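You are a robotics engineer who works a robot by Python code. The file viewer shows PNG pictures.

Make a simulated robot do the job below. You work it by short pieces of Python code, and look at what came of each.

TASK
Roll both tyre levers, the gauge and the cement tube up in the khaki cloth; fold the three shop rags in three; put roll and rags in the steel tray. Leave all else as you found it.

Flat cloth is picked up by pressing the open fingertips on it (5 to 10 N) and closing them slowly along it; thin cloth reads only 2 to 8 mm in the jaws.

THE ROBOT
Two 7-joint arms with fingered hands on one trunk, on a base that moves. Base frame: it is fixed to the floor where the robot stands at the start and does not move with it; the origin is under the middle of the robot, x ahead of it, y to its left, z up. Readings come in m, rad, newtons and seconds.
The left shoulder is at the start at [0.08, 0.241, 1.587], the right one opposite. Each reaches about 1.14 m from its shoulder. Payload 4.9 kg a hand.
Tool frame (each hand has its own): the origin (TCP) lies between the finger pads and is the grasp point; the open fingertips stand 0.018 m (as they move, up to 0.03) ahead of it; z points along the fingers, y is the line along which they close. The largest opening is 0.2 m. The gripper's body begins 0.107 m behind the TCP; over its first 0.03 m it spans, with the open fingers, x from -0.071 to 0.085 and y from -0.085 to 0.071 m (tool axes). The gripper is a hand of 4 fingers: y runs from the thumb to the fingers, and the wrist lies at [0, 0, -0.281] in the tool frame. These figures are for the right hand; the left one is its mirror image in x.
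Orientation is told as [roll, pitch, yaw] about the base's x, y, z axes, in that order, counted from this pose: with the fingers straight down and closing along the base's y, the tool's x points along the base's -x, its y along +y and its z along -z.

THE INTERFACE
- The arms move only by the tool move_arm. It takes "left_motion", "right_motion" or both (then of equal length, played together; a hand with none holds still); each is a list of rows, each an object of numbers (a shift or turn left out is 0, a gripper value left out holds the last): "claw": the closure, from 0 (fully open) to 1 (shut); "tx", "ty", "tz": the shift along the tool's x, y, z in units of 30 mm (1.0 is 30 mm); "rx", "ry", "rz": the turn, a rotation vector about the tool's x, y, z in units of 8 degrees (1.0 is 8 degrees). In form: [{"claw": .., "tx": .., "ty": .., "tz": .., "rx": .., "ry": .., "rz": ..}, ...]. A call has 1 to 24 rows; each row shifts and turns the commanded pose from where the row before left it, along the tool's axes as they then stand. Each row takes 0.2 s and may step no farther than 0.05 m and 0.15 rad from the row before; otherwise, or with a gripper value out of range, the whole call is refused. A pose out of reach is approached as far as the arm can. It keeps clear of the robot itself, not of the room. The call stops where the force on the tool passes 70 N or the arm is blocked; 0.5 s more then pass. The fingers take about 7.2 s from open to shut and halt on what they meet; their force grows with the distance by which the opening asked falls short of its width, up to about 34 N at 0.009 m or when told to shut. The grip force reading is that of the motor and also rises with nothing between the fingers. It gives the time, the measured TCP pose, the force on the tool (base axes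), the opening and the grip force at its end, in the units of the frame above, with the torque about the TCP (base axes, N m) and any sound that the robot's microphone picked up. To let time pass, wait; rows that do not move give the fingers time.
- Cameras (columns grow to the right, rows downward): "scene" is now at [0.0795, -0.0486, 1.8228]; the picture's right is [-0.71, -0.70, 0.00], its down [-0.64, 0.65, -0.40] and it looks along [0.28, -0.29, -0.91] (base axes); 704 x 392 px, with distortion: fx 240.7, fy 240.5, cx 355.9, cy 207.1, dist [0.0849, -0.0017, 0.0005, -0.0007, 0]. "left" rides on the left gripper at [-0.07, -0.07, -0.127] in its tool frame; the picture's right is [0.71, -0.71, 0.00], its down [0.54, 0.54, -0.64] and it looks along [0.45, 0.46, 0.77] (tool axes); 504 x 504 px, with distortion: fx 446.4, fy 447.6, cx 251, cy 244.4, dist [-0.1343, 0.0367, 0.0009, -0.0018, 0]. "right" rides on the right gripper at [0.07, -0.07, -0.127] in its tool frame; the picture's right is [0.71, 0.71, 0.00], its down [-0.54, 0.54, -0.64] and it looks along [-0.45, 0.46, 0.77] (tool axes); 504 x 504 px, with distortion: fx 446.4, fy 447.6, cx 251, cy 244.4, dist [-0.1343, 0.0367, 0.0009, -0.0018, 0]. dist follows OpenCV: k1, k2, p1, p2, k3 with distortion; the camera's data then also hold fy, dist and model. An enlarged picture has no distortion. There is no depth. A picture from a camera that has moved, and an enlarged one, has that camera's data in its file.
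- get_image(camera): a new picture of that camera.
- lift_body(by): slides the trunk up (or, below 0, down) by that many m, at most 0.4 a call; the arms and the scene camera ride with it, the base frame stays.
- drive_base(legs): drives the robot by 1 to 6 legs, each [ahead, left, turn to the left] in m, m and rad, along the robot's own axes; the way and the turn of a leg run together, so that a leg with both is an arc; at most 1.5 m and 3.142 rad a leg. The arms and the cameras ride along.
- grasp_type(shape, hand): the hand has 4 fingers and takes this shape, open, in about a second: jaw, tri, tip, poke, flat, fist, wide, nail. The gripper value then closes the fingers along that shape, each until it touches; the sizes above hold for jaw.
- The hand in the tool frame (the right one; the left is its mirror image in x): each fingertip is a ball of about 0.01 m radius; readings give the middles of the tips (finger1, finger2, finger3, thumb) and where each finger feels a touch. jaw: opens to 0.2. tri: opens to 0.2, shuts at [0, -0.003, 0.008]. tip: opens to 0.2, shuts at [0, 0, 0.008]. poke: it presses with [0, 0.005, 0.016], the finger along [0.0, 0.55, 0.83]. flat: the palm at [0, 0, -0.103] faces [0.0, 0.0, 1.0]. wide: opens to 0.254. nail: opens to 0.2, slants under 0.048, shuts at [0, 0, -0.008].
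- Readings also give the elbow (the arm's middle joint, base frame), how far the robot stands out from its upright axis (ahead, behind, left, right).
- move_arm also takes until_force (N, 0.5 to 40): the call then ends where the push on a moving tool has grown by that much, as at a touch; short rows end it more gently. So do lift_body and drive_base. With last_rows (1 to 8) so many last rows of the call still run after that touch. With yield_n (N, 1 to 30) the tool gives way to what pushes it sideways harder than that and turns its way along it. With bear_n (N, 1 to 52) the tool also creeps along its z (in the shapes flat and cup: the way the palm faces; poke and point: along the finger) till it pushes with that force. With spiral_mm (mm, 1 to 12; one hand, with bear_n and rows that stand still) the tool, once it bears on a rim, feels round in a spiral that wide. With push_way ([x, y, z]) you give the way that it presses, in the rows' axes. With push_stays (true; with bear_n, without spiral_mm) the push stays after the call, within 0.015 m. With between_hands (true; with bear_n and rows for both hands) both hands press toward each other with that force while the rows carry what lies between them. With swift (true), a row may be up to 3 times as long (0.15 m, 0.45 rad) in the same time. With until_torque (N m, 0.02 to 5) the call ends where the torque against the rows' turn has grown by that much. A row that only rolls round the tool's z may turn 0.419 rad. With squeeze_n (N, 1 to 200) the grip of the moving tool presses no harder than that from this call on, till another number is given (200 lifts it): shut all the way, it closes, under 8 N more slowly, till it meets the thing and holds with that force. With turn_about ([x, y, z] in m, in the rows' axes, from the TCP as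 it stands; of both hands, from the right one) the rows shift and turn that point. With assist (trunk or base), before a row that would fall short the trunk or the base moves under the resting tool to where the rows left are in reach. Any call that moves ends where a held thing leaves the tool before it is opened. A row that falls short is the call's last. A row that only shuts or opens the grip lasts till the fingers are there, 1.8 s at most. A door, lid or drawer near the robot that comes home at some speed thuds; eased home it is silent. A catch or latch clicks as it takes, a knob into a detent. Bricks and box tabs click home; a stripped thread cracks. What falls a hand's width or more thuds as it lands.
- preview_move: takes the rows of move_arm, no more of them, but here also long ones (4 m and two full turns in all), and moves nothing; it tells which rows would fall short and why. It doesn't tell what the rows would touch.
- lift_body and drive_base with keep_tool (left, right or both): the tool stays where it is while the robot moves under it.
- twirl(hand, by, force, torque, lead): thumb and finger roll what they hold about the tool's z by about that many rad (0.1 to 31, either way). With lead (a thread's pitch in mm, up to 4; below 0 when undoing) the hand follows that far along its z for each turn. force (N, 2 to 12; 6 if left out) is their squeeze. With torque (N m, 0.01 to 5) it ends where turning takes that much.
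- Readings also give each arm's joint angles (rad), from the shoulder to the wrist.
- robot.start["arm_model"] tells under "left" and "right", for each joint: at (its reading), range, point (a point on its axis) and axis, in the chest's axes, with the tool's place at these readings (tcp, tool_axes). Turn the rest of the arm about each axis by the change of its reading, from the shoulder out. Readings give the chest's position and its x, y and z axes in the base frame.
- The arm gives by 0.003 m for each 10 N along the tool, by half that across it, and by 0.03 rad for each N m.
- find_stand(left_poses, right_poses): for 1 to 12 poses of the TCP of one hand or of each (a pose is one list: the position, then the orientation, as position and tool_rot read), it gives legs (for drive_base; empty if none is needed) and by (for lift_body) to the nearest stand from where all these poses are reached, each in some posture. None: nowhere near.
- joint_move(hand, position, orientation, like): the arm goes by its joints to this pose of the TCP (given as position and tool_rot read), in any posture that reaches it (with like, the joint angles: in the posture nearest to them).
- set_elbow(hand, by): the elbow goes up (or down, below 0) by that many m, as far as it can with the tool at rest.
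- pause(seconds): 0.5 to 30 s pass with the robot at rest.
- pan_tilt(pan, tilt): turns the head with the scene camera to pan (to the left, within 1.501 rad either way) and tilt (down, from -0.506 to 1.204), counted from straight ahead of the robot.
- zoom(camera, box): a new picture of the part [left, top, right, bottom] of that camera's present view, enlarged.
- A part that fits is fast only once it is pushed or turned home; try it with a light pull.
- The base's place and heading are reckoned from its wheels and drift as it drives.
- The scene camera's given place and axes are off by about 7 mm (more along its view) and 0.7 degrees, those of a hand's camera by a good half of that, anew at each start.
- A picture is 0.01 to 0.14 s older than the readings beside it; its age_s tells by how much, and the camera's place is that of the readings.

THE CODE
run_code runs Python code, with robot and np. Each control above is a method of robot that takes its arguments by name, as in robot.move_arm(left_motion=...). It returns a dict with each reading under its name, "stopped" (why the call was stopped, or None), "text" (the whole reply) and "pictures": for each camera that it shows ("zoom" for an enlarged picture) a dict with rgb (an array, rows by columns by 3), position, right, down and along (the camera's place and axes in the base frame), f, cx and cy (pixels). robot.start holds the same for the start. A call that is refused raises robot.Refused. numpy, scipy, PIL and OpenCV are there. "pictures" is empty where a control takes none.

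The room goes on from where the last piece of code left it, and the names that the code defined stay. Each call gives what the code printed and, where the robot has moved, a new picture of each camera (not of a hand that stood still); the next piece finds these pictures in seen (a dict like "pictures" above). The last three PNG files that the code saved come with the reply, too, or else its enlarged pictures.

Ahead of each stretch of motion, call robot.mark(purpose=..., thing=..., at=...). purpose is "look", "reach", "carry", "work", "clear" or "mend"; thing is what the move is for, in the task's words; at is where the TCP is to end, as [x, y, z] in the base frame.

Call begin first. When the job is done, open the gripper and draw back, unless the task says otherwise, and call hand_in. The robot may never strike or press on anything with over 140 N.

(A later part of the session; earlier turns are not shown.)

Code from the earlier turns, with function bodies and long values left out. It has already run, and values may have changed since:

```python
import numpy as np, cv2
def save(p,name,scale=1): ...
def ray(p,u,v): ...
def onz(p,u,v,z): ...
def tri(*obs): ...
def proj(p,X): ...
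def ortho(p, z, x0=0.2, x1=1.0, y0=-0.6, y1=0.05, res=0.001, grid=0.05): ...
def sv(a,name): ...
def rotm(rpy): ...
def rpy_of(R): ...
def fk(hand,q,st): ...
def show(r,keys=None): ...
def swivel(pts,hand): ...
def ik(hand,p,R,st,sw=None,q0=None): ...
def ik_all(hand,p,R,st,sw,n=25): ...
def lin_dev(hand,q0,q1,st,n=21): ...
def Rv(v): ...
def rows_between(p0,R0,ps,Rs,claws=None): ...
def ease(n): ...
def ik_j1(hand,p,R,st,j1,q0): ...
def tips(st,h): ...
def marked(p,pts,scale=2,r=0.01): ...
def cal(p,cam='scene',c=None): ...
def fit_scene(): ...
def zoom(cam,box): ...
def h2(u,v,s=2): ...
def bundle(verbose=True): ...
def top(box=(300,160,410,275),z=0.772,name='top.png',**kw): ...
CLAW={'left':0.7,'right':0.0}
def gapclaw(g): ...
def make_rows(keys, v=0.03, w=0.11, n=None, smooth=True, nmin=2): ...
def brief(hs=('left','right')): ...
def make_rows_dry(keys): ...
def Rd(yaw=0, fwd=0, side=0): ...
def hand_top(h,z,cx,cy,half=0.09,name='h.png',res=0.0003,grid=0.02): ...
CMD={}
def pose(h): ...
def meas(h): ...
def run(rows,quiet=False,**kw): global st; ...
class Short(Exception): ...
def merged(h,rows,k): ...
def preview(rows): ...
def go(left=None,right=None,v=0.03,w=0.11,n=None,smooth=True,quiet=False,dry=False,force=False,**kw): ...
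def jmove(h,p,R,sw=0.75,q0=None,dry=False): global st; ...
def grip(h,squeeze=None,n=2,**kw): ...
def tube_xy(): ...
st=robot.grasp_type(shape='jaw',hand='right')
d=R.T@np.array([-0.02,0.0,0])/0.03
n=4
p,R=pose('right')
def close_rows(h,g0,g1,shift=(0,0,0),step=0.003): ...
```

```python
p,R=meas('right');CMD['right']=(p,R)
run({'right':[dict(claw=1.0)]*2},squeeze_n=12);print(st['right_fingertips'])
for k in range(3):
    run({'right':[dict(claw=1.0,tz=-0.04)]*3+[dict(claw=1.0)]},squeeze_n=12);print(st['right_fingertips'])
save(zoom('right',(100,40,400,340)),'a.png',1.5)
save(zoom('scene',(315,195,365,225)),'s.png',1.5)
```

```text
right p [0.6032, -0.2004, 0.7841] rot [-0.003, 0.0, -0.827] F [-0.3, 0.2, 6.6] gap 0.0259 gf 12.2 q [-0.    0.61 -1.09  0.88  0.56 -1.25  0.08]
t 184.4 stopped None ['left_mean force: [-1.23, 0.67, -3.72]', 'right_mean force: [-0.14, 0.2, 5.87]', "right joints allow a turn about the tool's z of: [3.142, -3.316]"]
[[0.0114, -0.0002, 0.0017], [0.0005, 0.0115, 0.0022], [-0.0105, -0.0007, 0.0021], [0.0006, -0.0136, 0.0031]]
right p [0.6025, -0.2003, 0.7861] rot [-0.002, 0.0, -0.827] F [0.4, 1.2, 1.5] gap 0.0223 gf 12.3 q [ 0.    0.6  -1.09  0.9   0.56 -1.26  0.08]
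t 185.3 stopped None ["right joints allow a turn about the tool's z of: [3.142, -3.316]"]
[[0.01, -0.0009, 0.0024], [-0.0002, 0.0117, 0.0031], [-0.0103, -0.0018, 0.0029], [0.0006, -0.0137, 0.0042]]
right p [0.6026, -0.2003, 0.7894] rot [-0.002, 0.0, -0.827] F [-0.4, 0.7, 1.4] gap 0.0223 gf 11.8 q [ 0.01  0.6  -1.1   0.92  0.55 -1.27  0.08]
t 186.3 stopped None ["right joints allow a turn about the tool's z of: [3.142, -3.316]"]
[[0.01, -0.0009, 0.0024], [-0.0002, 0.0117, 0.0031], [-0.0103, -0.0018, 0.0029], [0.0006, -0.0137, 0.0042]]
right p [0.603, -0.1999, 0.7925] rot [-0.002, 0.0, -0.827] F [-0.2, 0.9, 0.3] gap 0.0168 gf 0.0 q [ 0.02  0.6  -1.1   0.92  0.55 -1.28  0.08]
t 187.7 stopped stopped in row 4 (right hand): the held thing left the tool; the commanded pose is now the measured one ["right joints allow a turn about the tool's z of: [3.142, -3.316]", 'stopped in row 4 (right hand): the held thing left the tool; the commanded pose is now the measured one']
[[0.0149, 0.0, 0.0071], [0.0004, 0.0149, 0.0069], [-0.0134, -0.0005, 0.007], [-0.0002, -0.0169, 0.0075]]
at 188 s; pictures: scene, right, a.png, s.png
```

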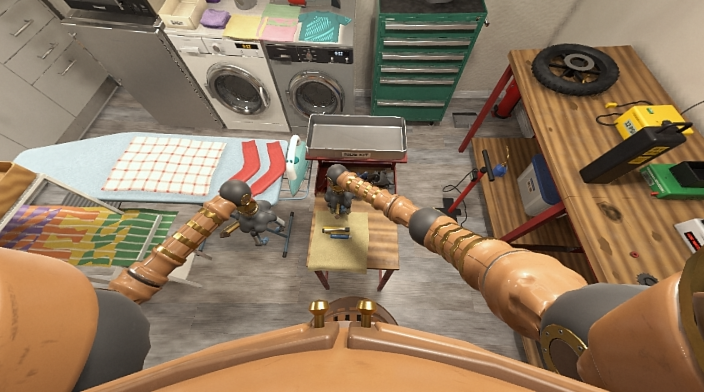

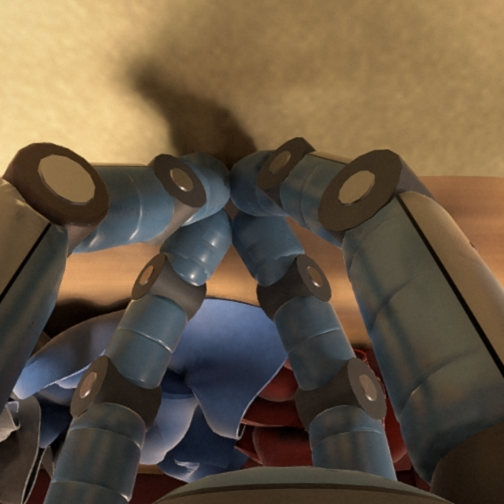

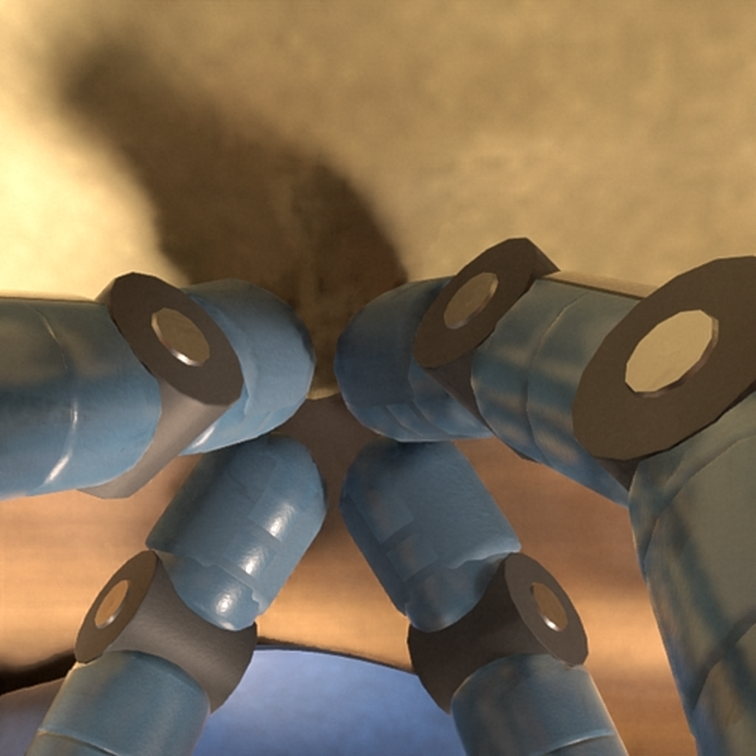

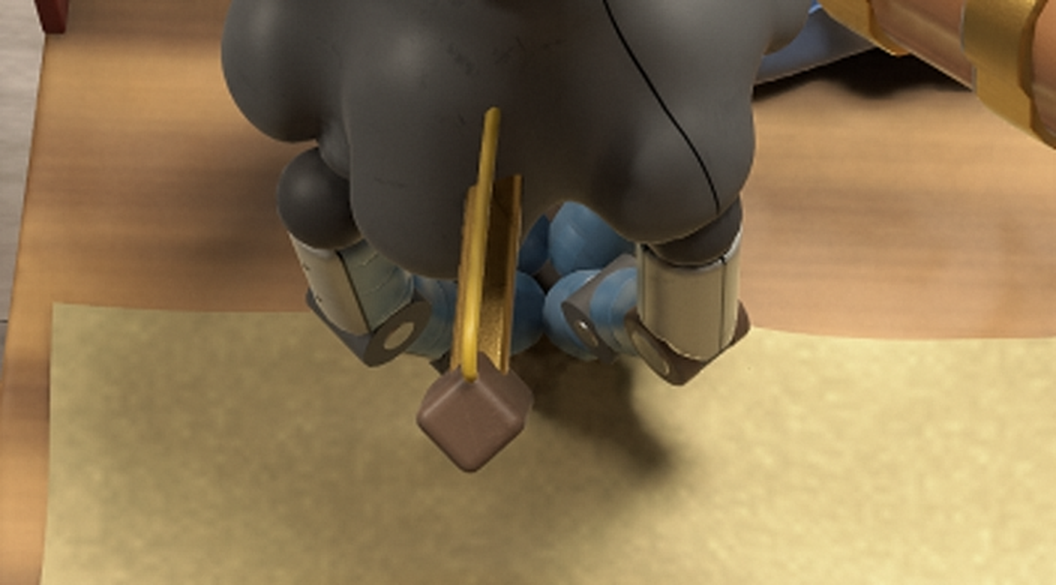

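```python
robot.mark(purpose='mend',thing='tyre levers, gauge and cement tube',at=[0.419,-0.203,0.793])
CLAW['right']=gapclaw(0.017)
go(right=[([0.595,-0.2,0.82],None,gapclaw(0.035)),([0.53,-0.197,0.845],None,gapclaw(0.08)),([0.484,-0.195,0.825],Rd(-46),gapclaw(0.102)),([0.4835,-0.195,0.7935],None)],v=0.015)
run({'right':[dict(claw=gapclaw(g)) for g in (0.096,0.091,0.087,0.087)]},squeeze_n=4)
go(right=[([0.455,-0.2,0.7935],Rd(-47))],v=0.005)
T0=top()
```

```text
right p [0.4833, -0.195, 0.7942] rot [0.002, 0.002, -0.803] F [-1.9, 0.2, 0.4] gap 0.1015 gf 0.1 q [ 0.27  0.34 -1.23  1.31  0.32 -1.43  0.14]
t 191.8 stopped None ["right joints allow a turn about the tool's z of: [2.967, -3.84]"]
right p [0.4833, -0.1951, 0.7943] rot [0.002, 0.0, -0.803] F [-1.9, 0.3, 0.6] gap 0.084 gf 1.1 q [ 0.27  0.34 -1.23  1.31  0.32 -1.44  0.14]
t 193.5 stopped None ['left_mean force: [-1.21, 0.66, -3.73]', 'right_mean force: [-1.79, 0.19, 0.53]', "right joints allow a turn about the tool's z of: [2.967, -3.84]"]
right p [0.4724, -0.1964, 0.7944] rot [0.002, 0.002, -0.812] F [2.2, 0.7, -0.1] gap 0.0857 gf 0.0 q [ 0.3   0.31 -1.24  1.34  0.3  -1.45  0.14]
t 194.4 stopped stopped in row 3 (right hand): the held thing left the tool; the commanded pose is now the measured one ['right_touch: [-, [0.0055, 0.0474, 0.014], -, -]', "right joints allow a turn about the tool's z of: [2.967, -3.84]", 'stopped in row 3 (right hand): the held thing left the tool; the commanded pose is now the measured one']
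Traceback (most recent call last):
  File "code63", line 6, in <module>
    go(right=[([0.455,-0.2,0.7935],Rd(-47))],v=0.005)
    ~~^^^^^^^^^^^^^^^^^^^^^^^^^^^^^^^^^^^^^^^^^^^^^^^
  File "code32", line 21, in go
    if st['stopped'] and 'until_force' not in kw: raise Short(st['stopped'])
                                                  ^^^^^^^^^^^^^^^^^^^^^^^^^^
Short: stopped in row 3 (right hand): the held thing left the tool; the commanded pose is now the measured one
at 194 s; pictures: scene, right
```

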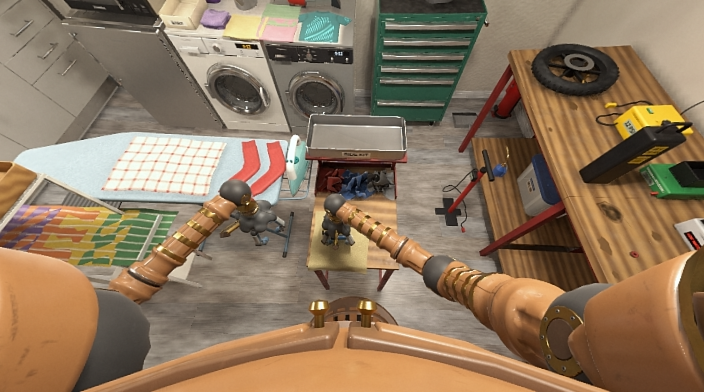

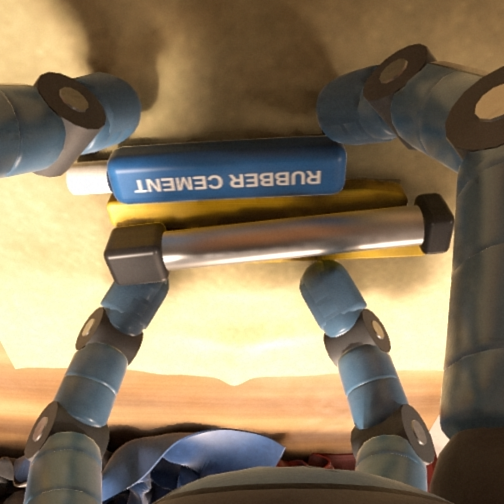

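```python
def goc(tries=4,**kw):
    # go on through lost-hold stops (for caging or pushing moves)
    for i in range(tries):
        try: return go(**kw)
        except Short as e:
            if 'held thing left' not in str(e): raise
            for h in('left','right'):
                if kw.get(h): kw[h]=kw[h][-1:]
goc(right=[([0.448,-0.201,0.7935],Rd(-47))],v=0.005)
T0=top()
```

```text
right p [0.4478, -0.2007, 0.7936] rot [0.004, 0.002, -0.82] F [2.3, 1.7, 1.6] gap 0.0862 gf 0.1 q [ 0.38  0.23 -1.27  1.41  0.22 -1.47  0.12]
t 196.0 stopped None ['right_touch: [-, [0.0056, 0.0479, 0.0133], -, -]', "right joints allow a turn about the tool's z of: [2.967, -4.014]"]
at 196 s; pictures: scene, right, top.png
```

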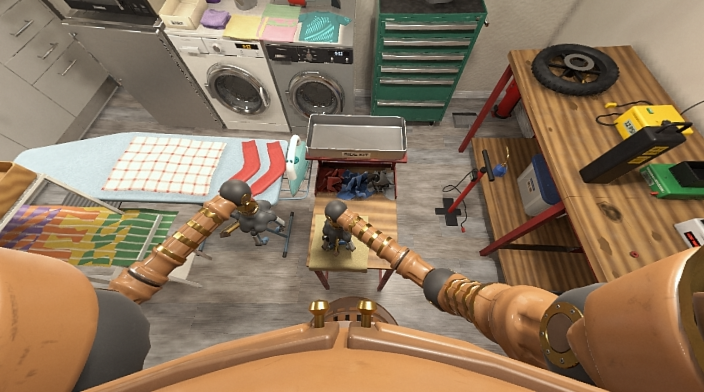

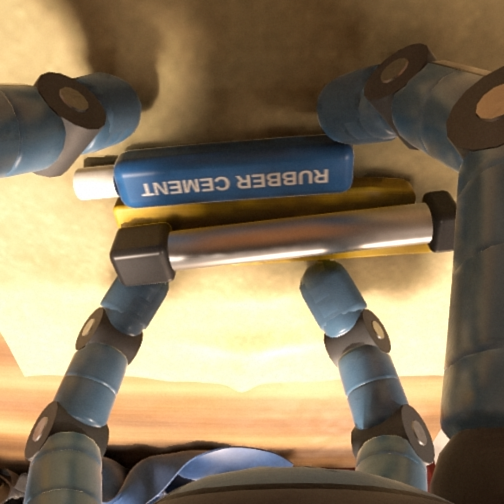

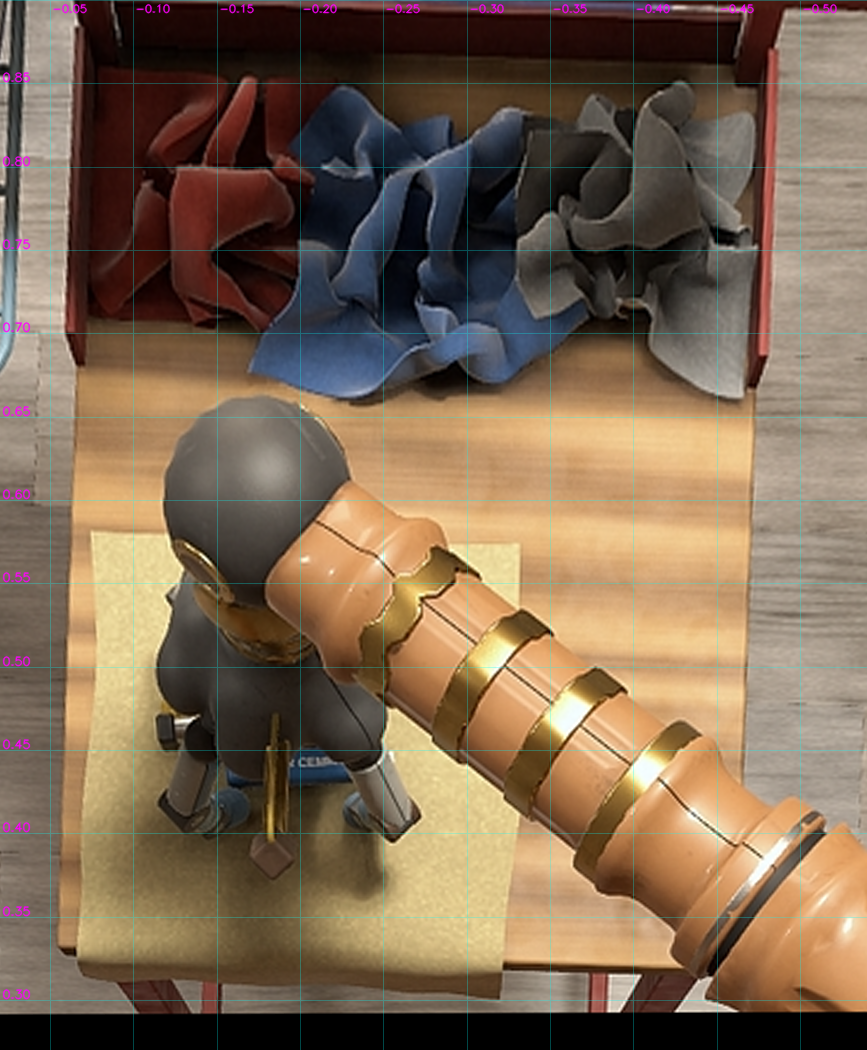

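```python
robot.mark(purpose='mend',thing='khaki cloth',at=[0.555,-0.11,0.793])
go(left=[([0.50,-0.02,0.88],Rd(180,0,-15),0.85),([0.555,-0.11,0.825],Rd(180,0,-25),0.96),([0.555,-0.11,0.799],None)],v=0.022)
go(left=[([0.555,-0.11,0.788],None)],v=0.003,smooth=False,until_force=5)
print(st['left_fingertips'])
```

```text
left p [0.5554, -0.1115, 0.7988] rot [0.435, -0.002, 3.14] F [-2.7, 0.1, -2.7] gap 0.0089 gf 0.1 q [ 1.08  0.48 -1.61  1.32  0.93 -1.18 -1.3 ]
t 200.5 stopped None ["left joints allow a turn about the tool's z of: [1.92, -4.538]"]
left p [0.555, -0.1105, 0.7925] rot [0.435, -0.003, 3.14] F [-0.9, -1.1, -0.3] gap 0.0101 gf 0.0 q [ 1.07  0.48 -1.6   1.3   0.93 -1.17 -1.32]
t 202.1 stopped stopped in row 5 (left hand): the force on the tool changed by as much as was asked; the commanded pose now lies on the row's line, as far along as the tool got ["left joints allow a turn about the tool's z of: [1.92, -4.538]", "stopped in row 5 (left hand): the force on the tool changed by as much as was asked; the commanded pose now lies on the row's line, as far along as the tool got"]
[[-0.0139, -0.0004, 0.0077], [0.0006, 0.0132, 0.0079], [0.0147, -0.0006, 0.0083], [-0.0003, -0.013, 0.0071]]
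at 202 s; pictures: scene, left
```

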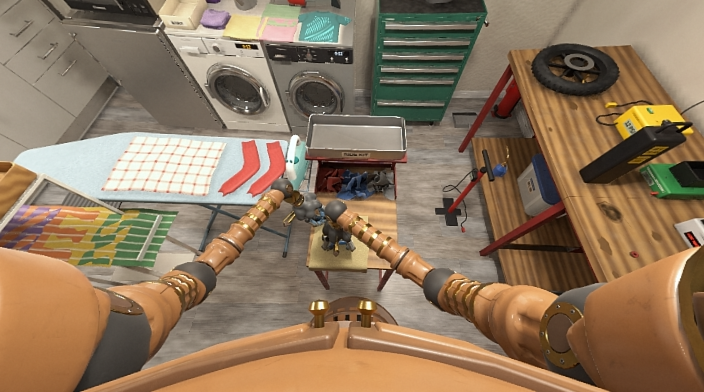

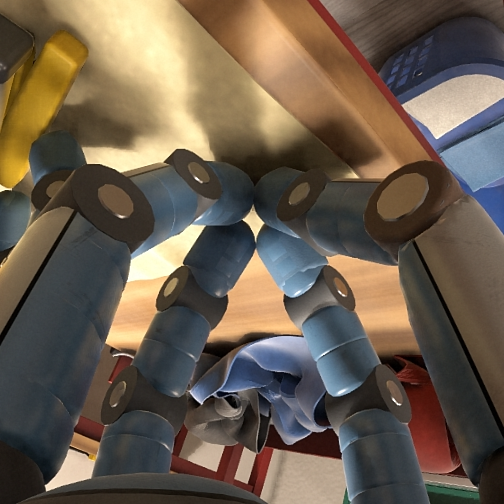

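```python
robot.mark(purpose='mend',thing='tyre levers, gauge and cement tube',at=[0.415,-0.206,0.793])
goc(left=[([0.571,-0.1105,0.7915],None)],right=[([0.415,-0.207,0.7935],Rd(-48))],v=0.004)
T0=top()
```

```text
left p [0.5703, -0.1111, 0.7933] rot [0.435, -0.003, 3.138] F [-2.0, 0.3, 5.8] gap 0.0096 gf 0.1 q [ 0.99  0.51 -1.55  1.25  0.96 -1.16 -1.32]
right p [0.4154, -0.2063, 0.794] rot [0.004, 0.004, -0.838] F [0.6, -0.3, 0.4] gap 0.0859 gf 0.1 q [ 0.51  0.1  -1.3   1.48  0.1  -1.5   0.05]
t 204.6 stopped None ['right_touch: [-, [0.0044, 0.0469, 0.0141], -, -]', "left joints allow a turn about the tool's z of: [1.745, -4.538]", "right joints allow a turn about the tool's z of: [2.967, -4.189]"]
at 205 s; pictures: scene, right, left, top.png
```

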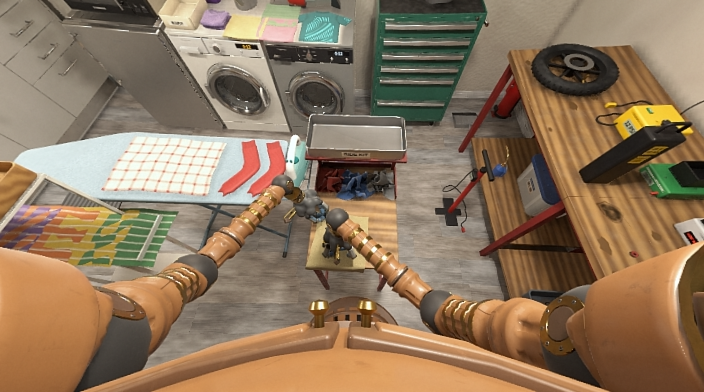

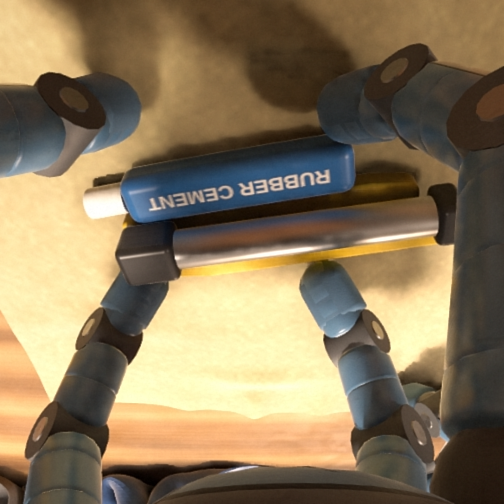

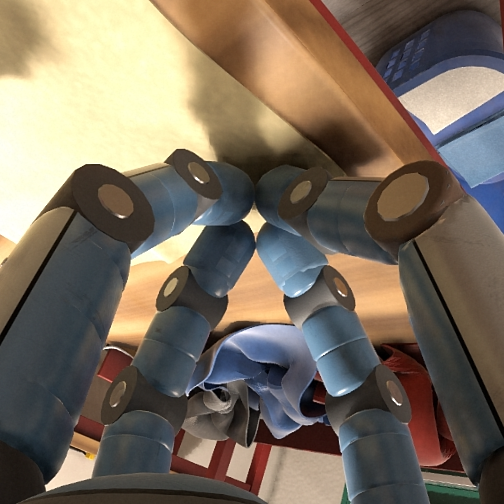

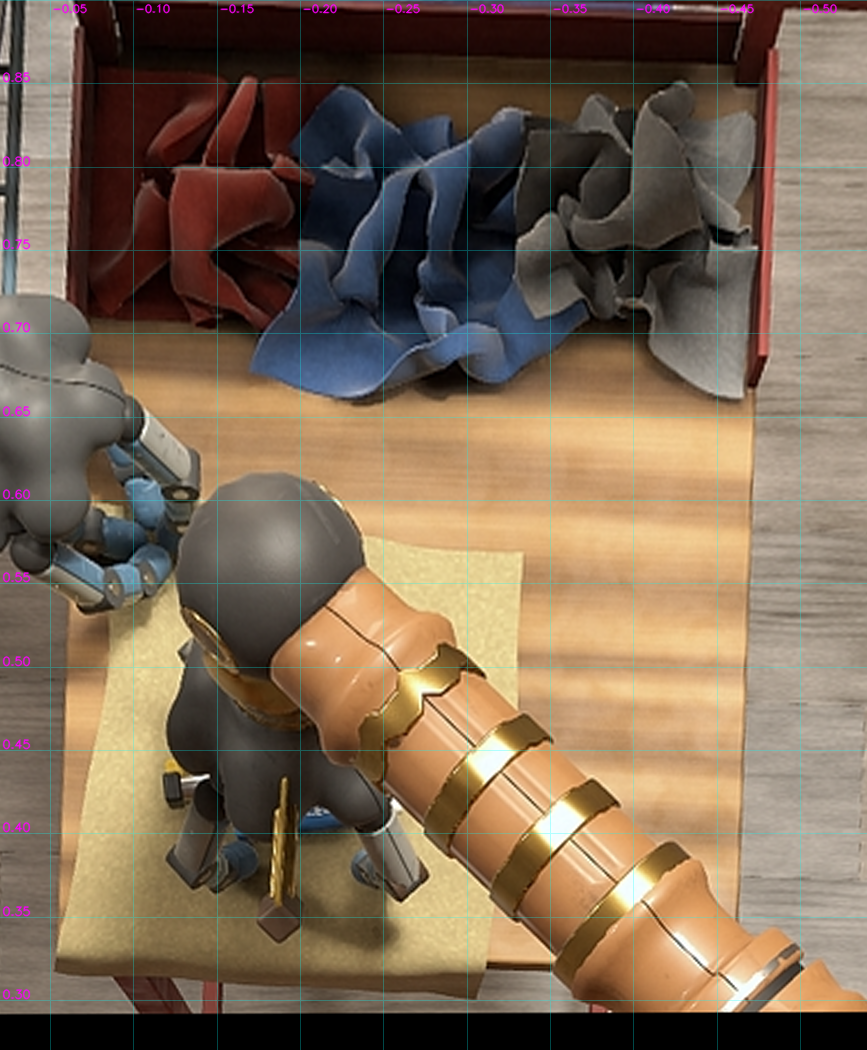

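```python
Rp=hand_top('right',0.78,0.45,-0.2,half=0.16,res=0.0004,grid=0.02)
save(zoom('scene',(300,225,380,280)),'s.png',1.5)
```

```text
at 205 s; pictures: h.png, s.png
```

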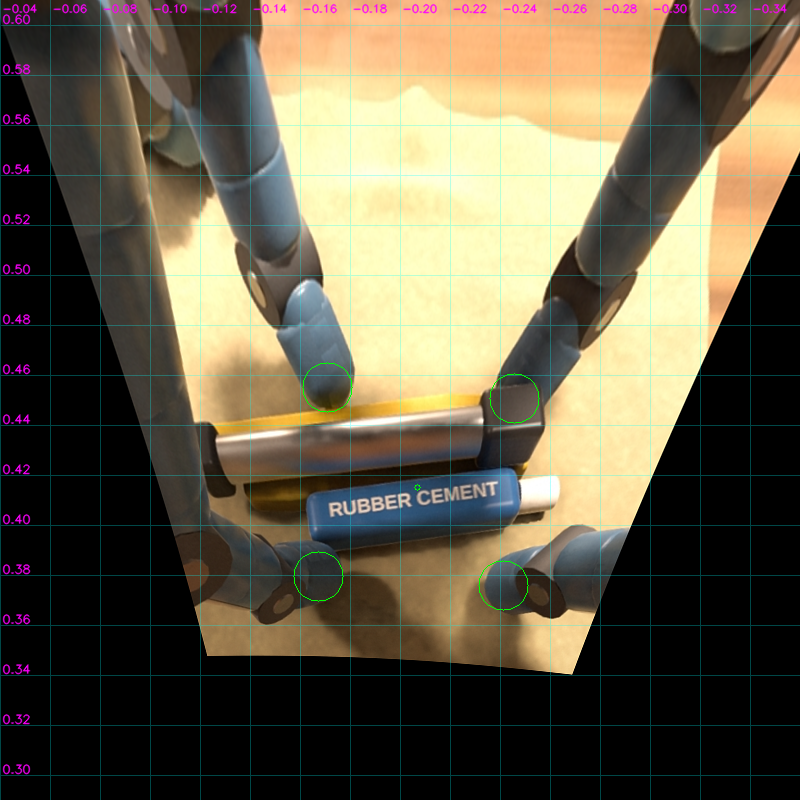

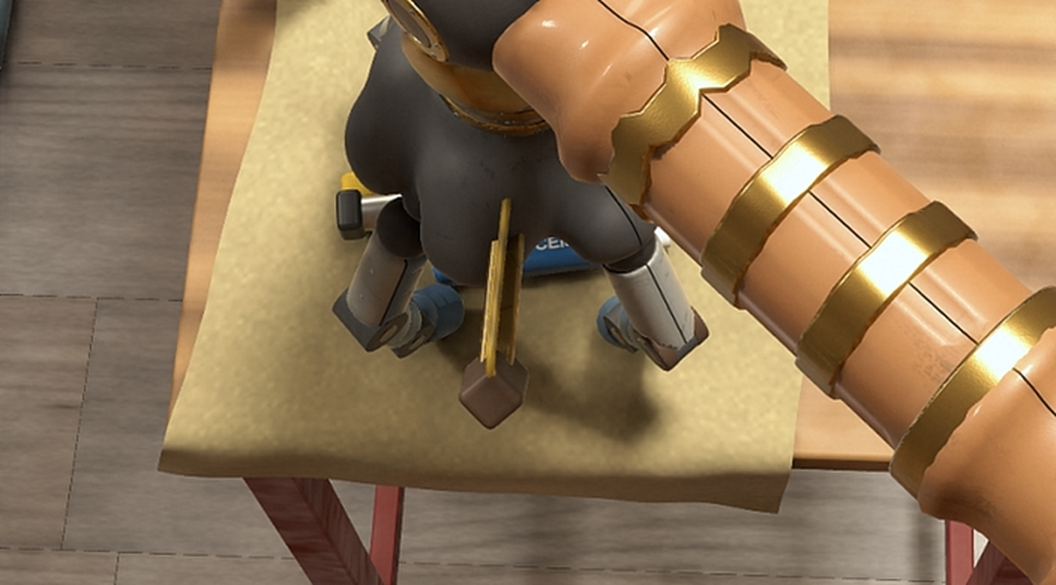

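```python
goc(left=[([0.591,-0.094,0.7925],None)],right=[([0.414,-0.207,0.7935],Rd(-55),gapclaw(0.076))],v=0.003,w=0.02)
Rp=hand_top('right',0.78,0.45,-0.2,half=0.16,res=0.0004,grid=0.02)
T0=top()
```

```text
left p [0.5908, -0.0949, 0.7944] rot [0.435, -0.002, 3.138] F [-1.9, 0.0, 5.4] gap 0.0101 gf 0.0 q [ 0.93  0.54 -1.5   1.18  1.01 -1.15 -1.36]
right p [0.4136, -0.2064, 0.7939] rot [0.0, 0.0, -0.96] F [-0.3, 1.3, 1.5] gap 0.0766 gf 0.1 q [ 0.5   0.09 -1.27  1.48  0.08 -1.51  0.17]
t 207.2 stopped None ['right_touch: [[0.046, 0.0068, 0.0082], [0.0042, 0.0448, 0.0131], -, -]', "left joints allow a turn about the tool's z of: [1.745, -4.538]", "right joints allow a turn about the tool's z of: [2.793, -4.363]"]
at 208 s; pictures: scene, right, left, h.png, top.png
```

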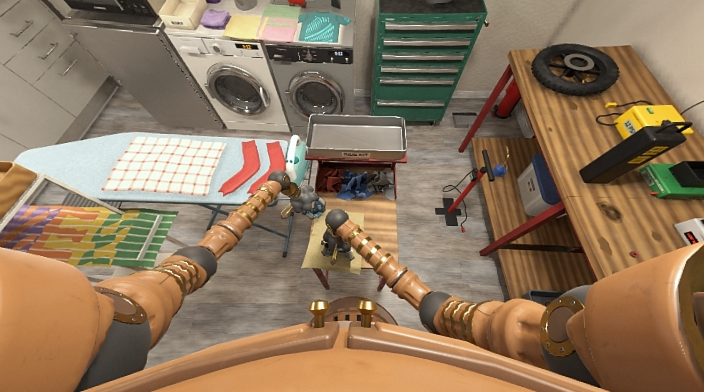

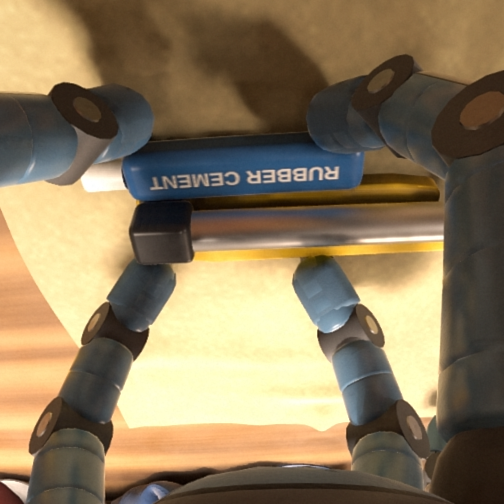

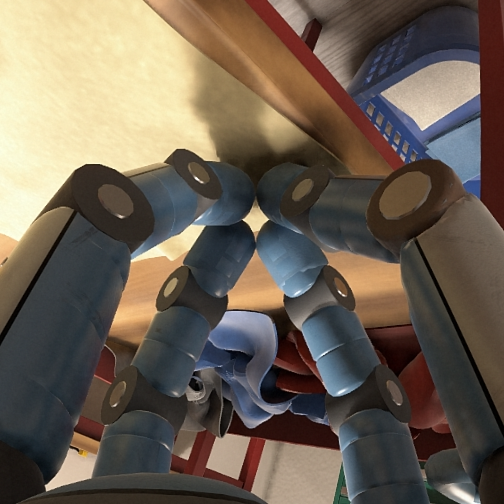

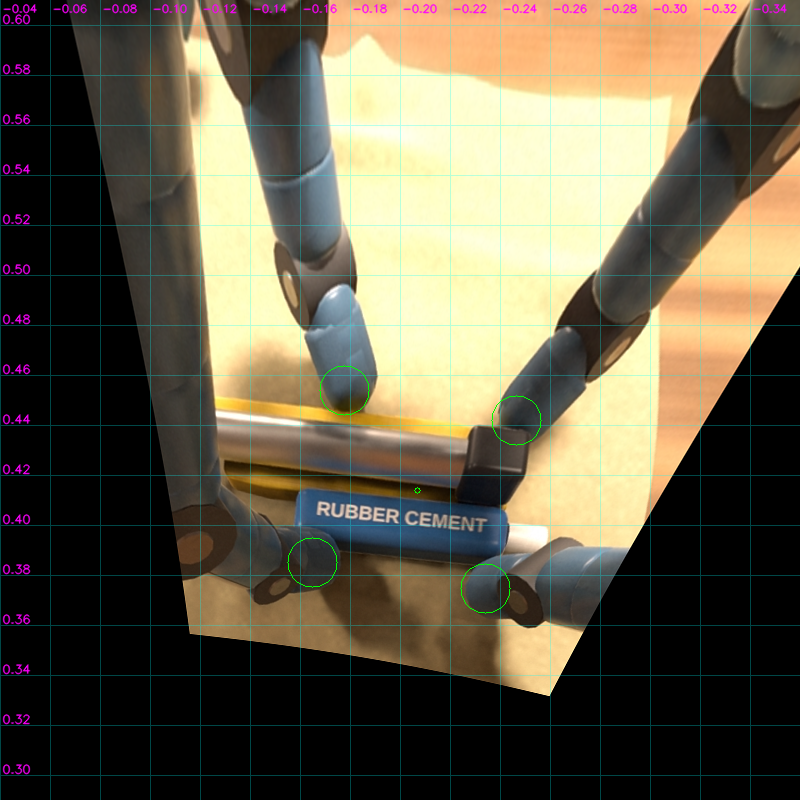

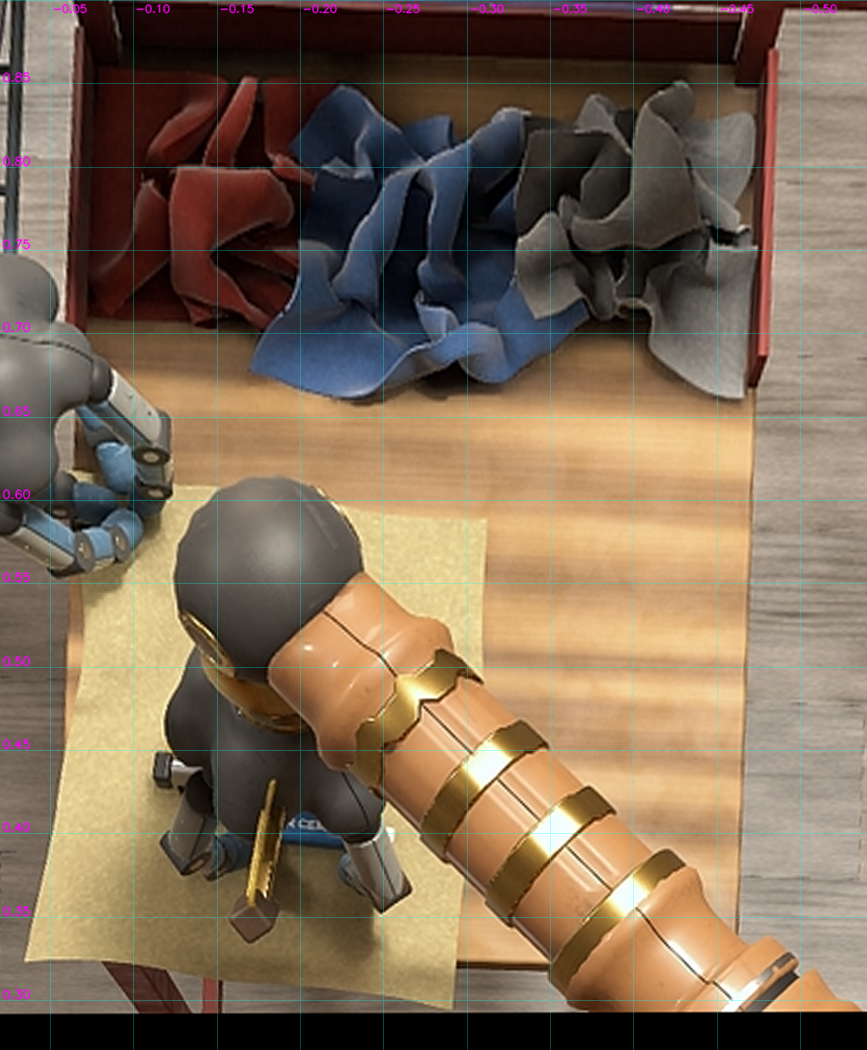

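```python
robot.mark(purpose='clear',thing='khaki cloth',at=[0.42,0.0,0.86])
go(left=[([0.585,-0.088,0.825],None),([0.50,0.0,0.87],Rd(160,10,-15),0.8),([0.40,0.03,0.87],Rd(140,20,-5),gapclaw(0.07))],v=0.025)
robot.mark(purpose='mend',thing='khaki cloth',at=[0.407,-0.228,0.79])
run({'right':[dict(tz=0.1,claw=gapclaw(0.081))]+[dict()]*3},bear_n=6)
p,R=pose('right');n=7
ps=[p+np.array([-0.006,-0.022,0])*(i+1)/n for i in range(n)];Rs=[Rv([0,0,np.radians(4)*(i+1)/n])@R for i in range(n)]
run({'right':rows_between(p,R,ps,Rs)},bear_n=6)
T0=top()
```

```text
left p [0.3992, 0.0291, 0.8695] rot [-0.164, 0.33, 2.421] F [-1.5, -0.5, -2.6] gap 0.0694 gf 0.0 q [ 1.65  0.97 -2.51  2.04  0.28 -0.94 -1.24]
t 211.3 stopped None ['right_touch: [[0.0419, 0.0061, 0.0097], [0.0038, 0.0444, 0.0151], -, -]', "left joints allow a turn about the tool's z of: [2.094, -4.538]"]
right p [0.4138, -0.2065, 0.7909] rot [0.0, 0.0, -0.958] F [-0.6, 1.1, 1.8] gap 0.0809 gf 0.0 q [ 0.49  0.09 -1.27  1.47  0.09 -1.5   0.17]
t 212.5 stopped None ['left_mean force: [-1.68, -0.53, -2.56]', 'right_mean force: [-0.51, 1.41, 2.47]', 'right_touch: [[0.0454, 0.0066, 0.0076], [0.0074, 0.0448, 0.0105], -, -]', "right joints allow a turn about the tool's z of: [2.793, -4.363]"]
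right p [0.4079, -0.228, 0.79] rot [0.0, 0.002, -0.888] F [1.1, 4.1, 6.7] gap 0.0816 gf 0.0 q [ 0.6  -0.03 -1.22  1.52 -0.03 -1.5  -0.06]
t 214.5 stopped None ['right_touch: [[0.0439, 0.0066, 0.0085], [0.0054, 0.0434, 0.0096], -, -]', "right joints allow a turn about the tool's z of: [4.189, -2.967]"]
at 215 s; pictures: scene, right, left, top.png
```

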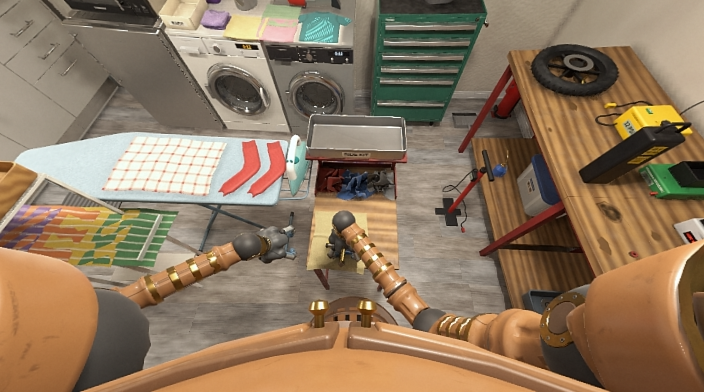

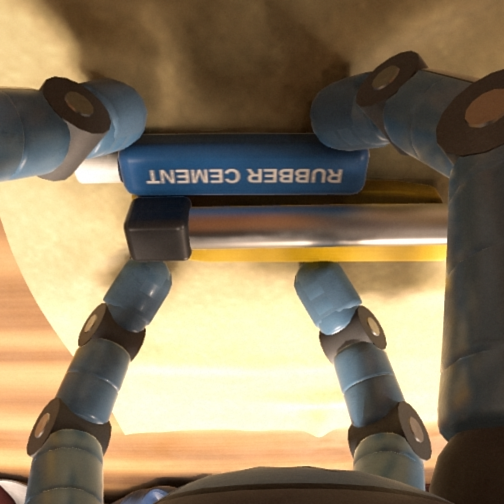

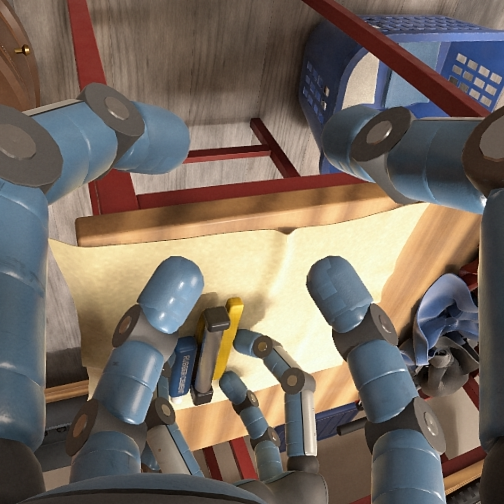

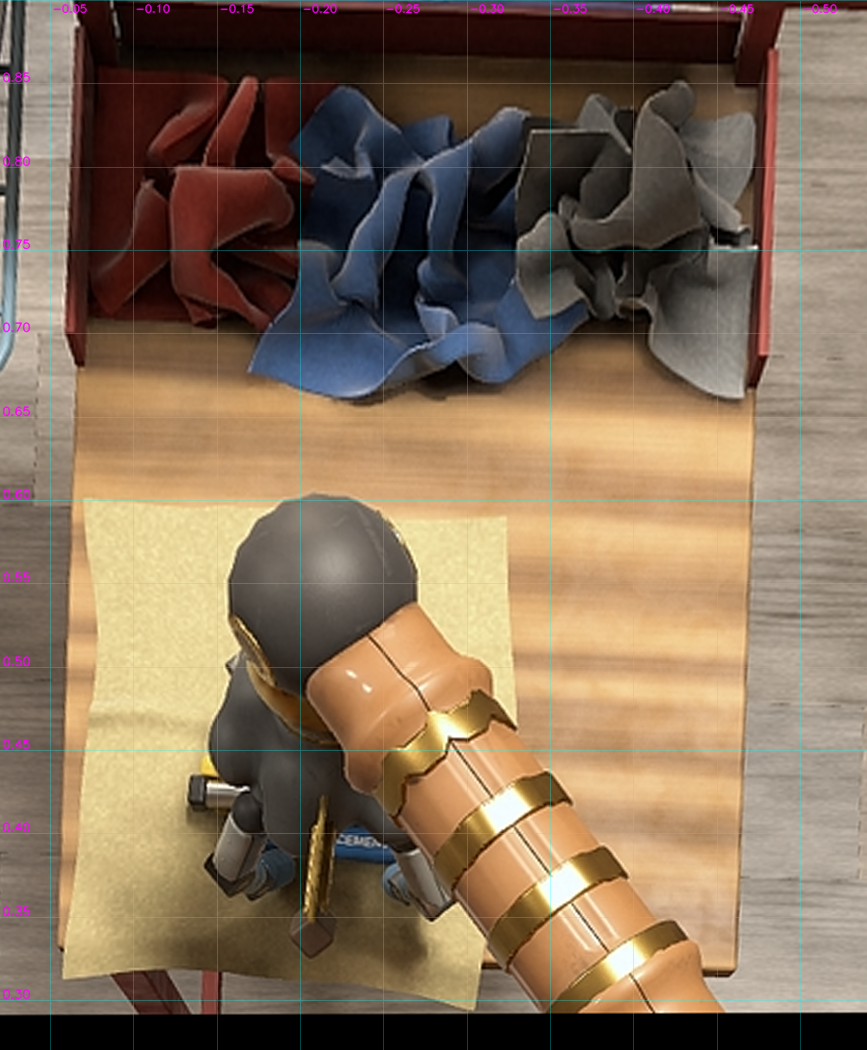

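```python
robot.mark(purpose='clear',thing='tyre levers, gauge and cement tube',at=[0.40,-0.25,0.86])
p,R=meas('right');CMD['right']=(p,R)
run({'right':[dict(tz=-0.1),dict(claw=gapclaw(0.087)),dict(claw=gapclaw(0.093)),dict(claw=gapclaw(0.099))]},quiet=True)
go(right=[([0.408,-0.228,0.825],None),([0.40,-0.26,0.865],Rd(-35,5))],v=0.015)
for th in (25,35):
    go(left=[([0.33,-0.085,0.82],Rd(180-45-3,th)),([0.315,-0.085,0.77],None)],right=[([0.37,-0.28,0.86],Rd(5,15)),([0.32,-0.28,0.82],Rd(45-3,th)),([0.305,-0.28,0.77],None)],dry=True)
```

```text
right p [0.3995, -0.2611, 0.8634] rot [0.054, -0.07, -0.609] F [-0.2, 1.6, -0.7] gap 0.0986 gf 0.0 q [ 0.51 -0.25 -0.93  1.81 -0.23 -1.57 -0.56]
t 218.1 stopped None ["right joints allow a turn about the tool's z of: [0.175, -2.618]"]
Traceback (most recent call last):
  File "code70", line 7, in <module>
    go(left=[([0.33,-0.085,0.82],Rd(180-45-3,th)),([0.315,-0.085,0.77],None)],right=[([0.37,-0.28,0.86],Rd(5,15)),([0.32,-0.28,0.82],Rd(45-3,th)),([0.305,-0.28,0.77],None)],dry=True)
    ~~^^^^^^^^^^^^^^^^^^^^^^^^^^^^^^^^^^^^^^^^^^^^^^^^^^^^^^^^^^^^^^^^^^^^^^^^^^^^^^^^^^^^^^^^^^^^^^^^^^^^^^^^^^^^^^^^^^^^^^^^^^^^^^^^^^^^^^^^^^^^^^^^^^^^^^^^^^^^^^^^^^^^^^^^^^^^^^^^
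  File "code32", line 15, in go
    rows,end=make_rows(keys,v,w,n,smooth)
             ~~~~~~~~~^^^^^^^^^^^^^^^^^^^
  File "code23", line 25, in make_rows
    ps=PchipInterpolator(T,P)(tt) if smooth else np.stack([np.interp(tt,T,P[:,j]) for j in range(3)],1)
       ~~~~~~~~~~~~~~~~~^^^^^
ValueError: The length of `y` along `axis`=0 doesn't match the length of `x`
at 218 s; pictures: scene, right
```

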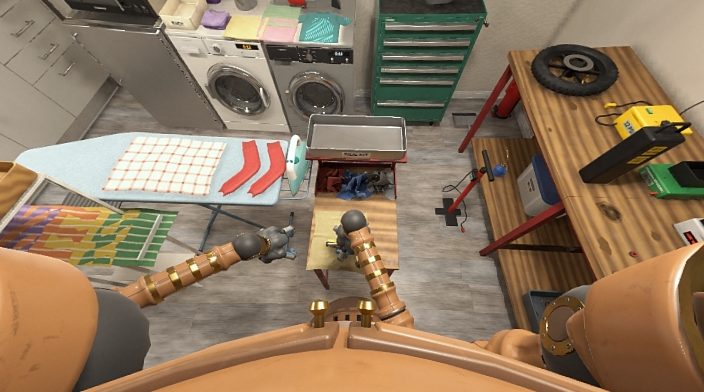

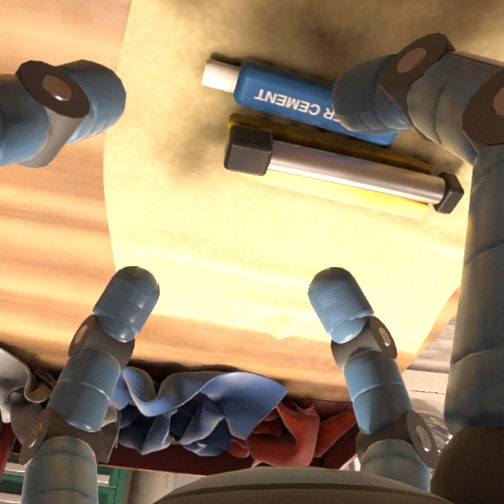

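```python
def P6(p,R): return [float(a) for a in p]+[float(a) for a in rpy_of(R)]
for th in (25,35,45):
    r=robot.find_stand(left_poses=[P6([0.31,-0.085,0.77],Rd(132,th)),P6([0.47,-0.085,0.81],Rd(132,-30))],right_poses=[P6([0.30,-0.28,0.77],Rd(42,th)),P6([0.47,-0.28,0.81],Rd(42,-30))])
    print(th,r['text'])
T0=top()
```

```text
25 legs: []
by: -0.2
35 legs: []
by: -0.2
45 legs: []
by: -0.2
at 218 s; pictures: scene, top.png
```

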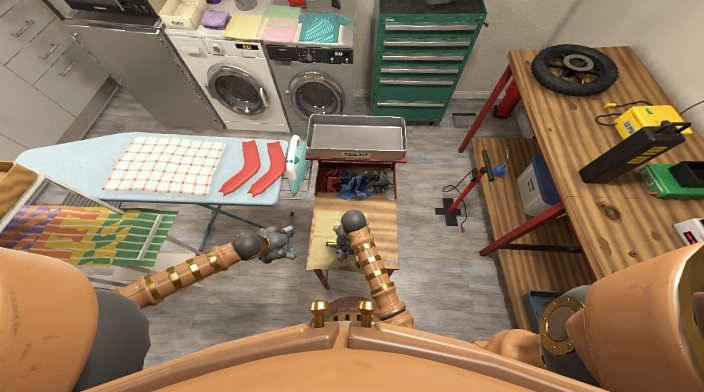

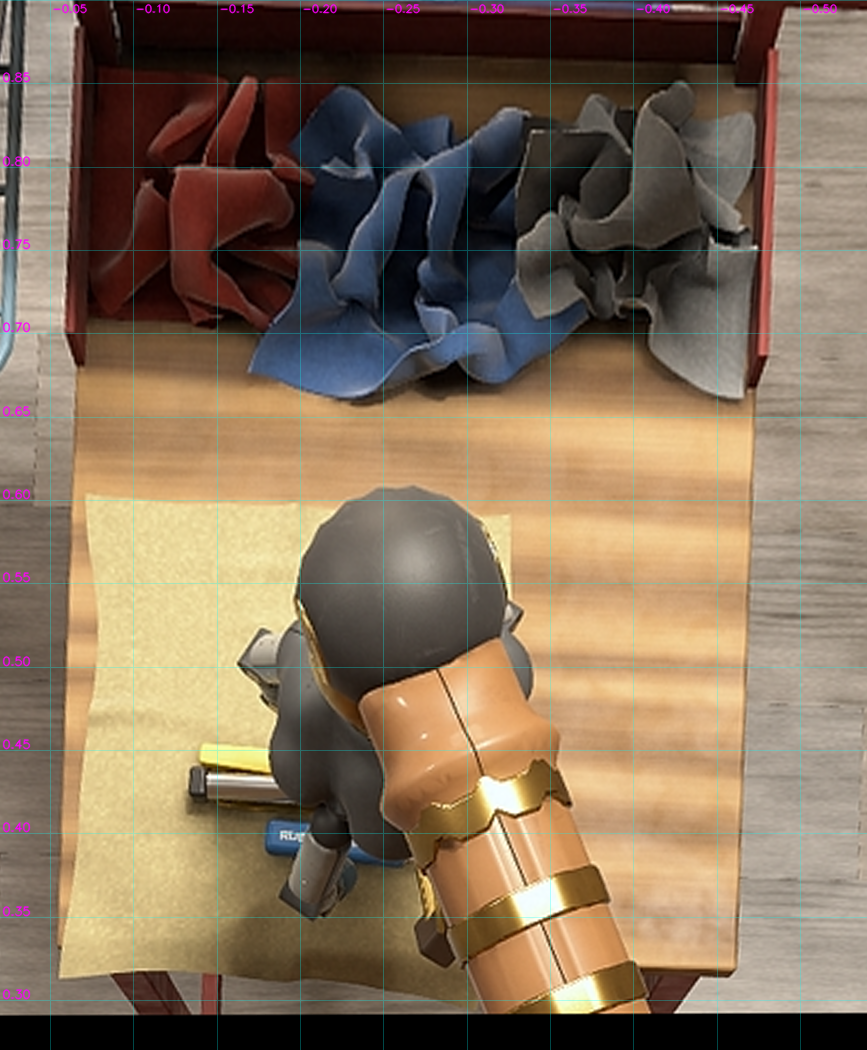

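```python
def stand(dx,dz):
    s=dict(st);s['chest position']=np.array(st['chest position'])+[dx,0,dz];return s
tests=[('scoop',[0.305,-0.28,0.77],Rd(42,35)),('mid',[0.38,-0.28,0.85],Rd(42,0)),('end',[0.47,-0.28,0.81],Rd(42,-25)),('far',[0.6,-0.38,0.79],Rd(42,0)),('rag',[0.70,-0.38,0.79],Rd(0,35)),('high',[0.48,-0.38,1.05],Rd(0,20,20)),('tray',[0.78,-0.38,1.09],Rd(0,20))]
for dx,dz in((0,0),(-0.08,0),(-0.08,-0.1),(0,-0.1)):
    print(dx,dz)
    for n,p,R in tests:
        q,e,pts=ik('right',np.array(p),R,stand(dx,dz),1.15,[1.0,0.7,-2.0,1.6,0.6,-1.2,-1.2]);print('  ',n,np.round(q,2),round(e,3),np.round(pts[3],2))
```

```text
0 0
   scoop [ 0.4   0.71 -2.56  1.67 -0.09 -1.45 -0.06] 0.015 [ 0.3  -0.58  1.23]
   mid [ 0.71  0.79 -2.15  1.79  0.66 -1.34 -0.86] 0.0 [ 0.3  -0.67  1.26]
   end [ 0.34  0.75 -1.66  1.07  1.19 -1.43 -1.46] 0.0 [ 0.35 -0.56  1.26]
   far [ 0.59  0.74 -1.72  1.17  0.81 -1.18 -1.49] 0.0 [ 0.32 -0.63  1.26]
   rag [ 0.67  0.68 -1.85  1.19  0.08 -0.8  -0.3 ] 0.0 [ 0.29 -0.63  1.23]
   high [ 1.34  0.94 -2.12  2.26  0.61 -1.15 -0.45] 0.0 [ 0.17 -0.83  1.31]
   tray [ 0.59  1.03 -1.49  1.5   0.76 -1.38 -0.66] 0.0 [ 0.39 -0.68  1.36]
-0.08 0
   scoop [ 0.6   0.69 -2.49  1.63 -0.17 -1.3  -0.28] 0.0 [ 0.2  -0.62  1.22]
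   mid [ 0.64  0.78 -1.98  1.63  0.73 -1.32 -1.03] 0.0 [ 0.24 -0.65  1.26]
   end [ 0.08  0.8  -1.42  0.68  1.22 -1.42 -1.69] 0.0 [ 0.3  -0.48  1.28]
   far [ 0.33  0.79 -1.49  0.81  0.91 -1.11 -1.69] 0.0 [ 0.29 -0.56  1.28]
   rag [ 0.42  0.71 -1.6   0.89  0.21 -0.66 -0.44] 0.0 [ 0.25 -0.58  1.25]
   high [ 1.19  0.93 -1.94  2.08  0.73 -1.13 -0.54] 0.0 [ 0.14 -0.81  1.31]
   tray [ 0.43  1.08 -1.38  1.19  0.81 -1.29 -0.81] 0.0 [ 0.35 -0.62  1.39]
-0.08 -0.1
   scoop [ 0.64  0.8  -2.46  1.92 -0.1  -1.48 -0.35] 0.0 [ 0.23 -0.66  1.16]
   mid [ 0.67  0.87 -1.92  1.85  0.81 -1.49 -0.96] 0.0 [ 0.26 -0.67  1.19]
   end [ 0.3   0.87 -1.53  1.08  1.25 -1.58 -1.48] 0.0 [ 0.31 -0.56  1.2 ]
   far [ 0.5   0.87 -1.57  1.16  0.91 -1.31 -1.55] 0.0 [ 0.29 -0.62  1.2 ]
   rag [ 0.6   0.79 -1.7   1.25  0.27 -0.9  -0.47] 0.0 [ 0.26 -0.64  1.17]
   high [ 1.15  1.01 -1.78  2.22  0.86 -1.28 -0.48] 0.0 [ 0.16 -0.82  1.24]
   tray [ 0.45  1.18 -1.33  1.3   0.88 -1.43 -0.79] 0.0 [ 0.36 -0.64  1.33]
0 -0.1
   scoop [ 0.43  0.83 -2.56  1.98 -0.05 -1.62 -0.09] 0.004 [ 0.34 -0.61  1.16]
   mid [ 0.72  0.88 -2.07  2.01  0.74 -1.51 -0.8 ] 0.0 [ 0.33 -0.69  1.19]
   end [ 0.46  0.83 -1.7   1.37  1.23 -1.57 -1.3 ] 0.0 [ 0.36 -0.61  1.19]
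   far [ 0.69  0.83 -1.74  1.45  0.85 -1.36 -1.4 ] 0.0 [ 0.33 -0.67  1.18]
   rag [ 0.79  0.78 -1.89  1.5   0.17 -1.01 -0.35] 0.0 [ 0.3  -0.68  1.16]
   high [ 1.27  1.   -1.92  2.41  0.76 -1.32 -0.39] 0.0 [ 0.2  -0.84  1.24]
   tray [ 0.59  1.13 -1.4   1.6   0.85 -1.52 -0.64] 0.0 [ 0.41 -0.69  1.3 ]
at 218 s; pictures: none, as the robot has not moved
```

```python
q=jmove('right',[0.40,-0.31,0.93],Rd(42,20),1.2,q0=[0.8,0.8,-2.2,1.8,0.5,-1.2,-0.8],dry=True)
print(st['left_joint angles'],st['left_position'])
```

```text
q [ 0.7994  0.8977 -2.3048  2.0884  0.2776 -1.4514 -0.6191] 3.490217748205374e-07
[ 0.3968 -0.2592  0.8644] [ 0.0909  0.0017 -0.9959] [-0.0077 -0.4283  1.1483]
[ 0.5024 -0.1864  0.9703] [ 0.3482  0.1106 -0.9309] [ 0.0976 -0.4815  1.1418]
[ 0.5125 -0.1484  1.0199] [ 0.4522  0.1832 -0.8729] [ 0.1888 -0.5509  1.1642]
[ 0.4673 -0.1801  0.9942] [ 0.4348  0.1629 -0.8857] [ 0.2598 -0.6307  1.2138]
[ 0.4  -0.31  0.93] [ 0.342  -0.     -0.9397] [ 0.3063 -0.7137  1.2891]
[1.644, 0.974, -2.506, 2.035, 0.279, -0.941, -1.243] [0.3991, 0.029, 0.8697]
at 218 s; pictures: none, as the robot has not moved
```

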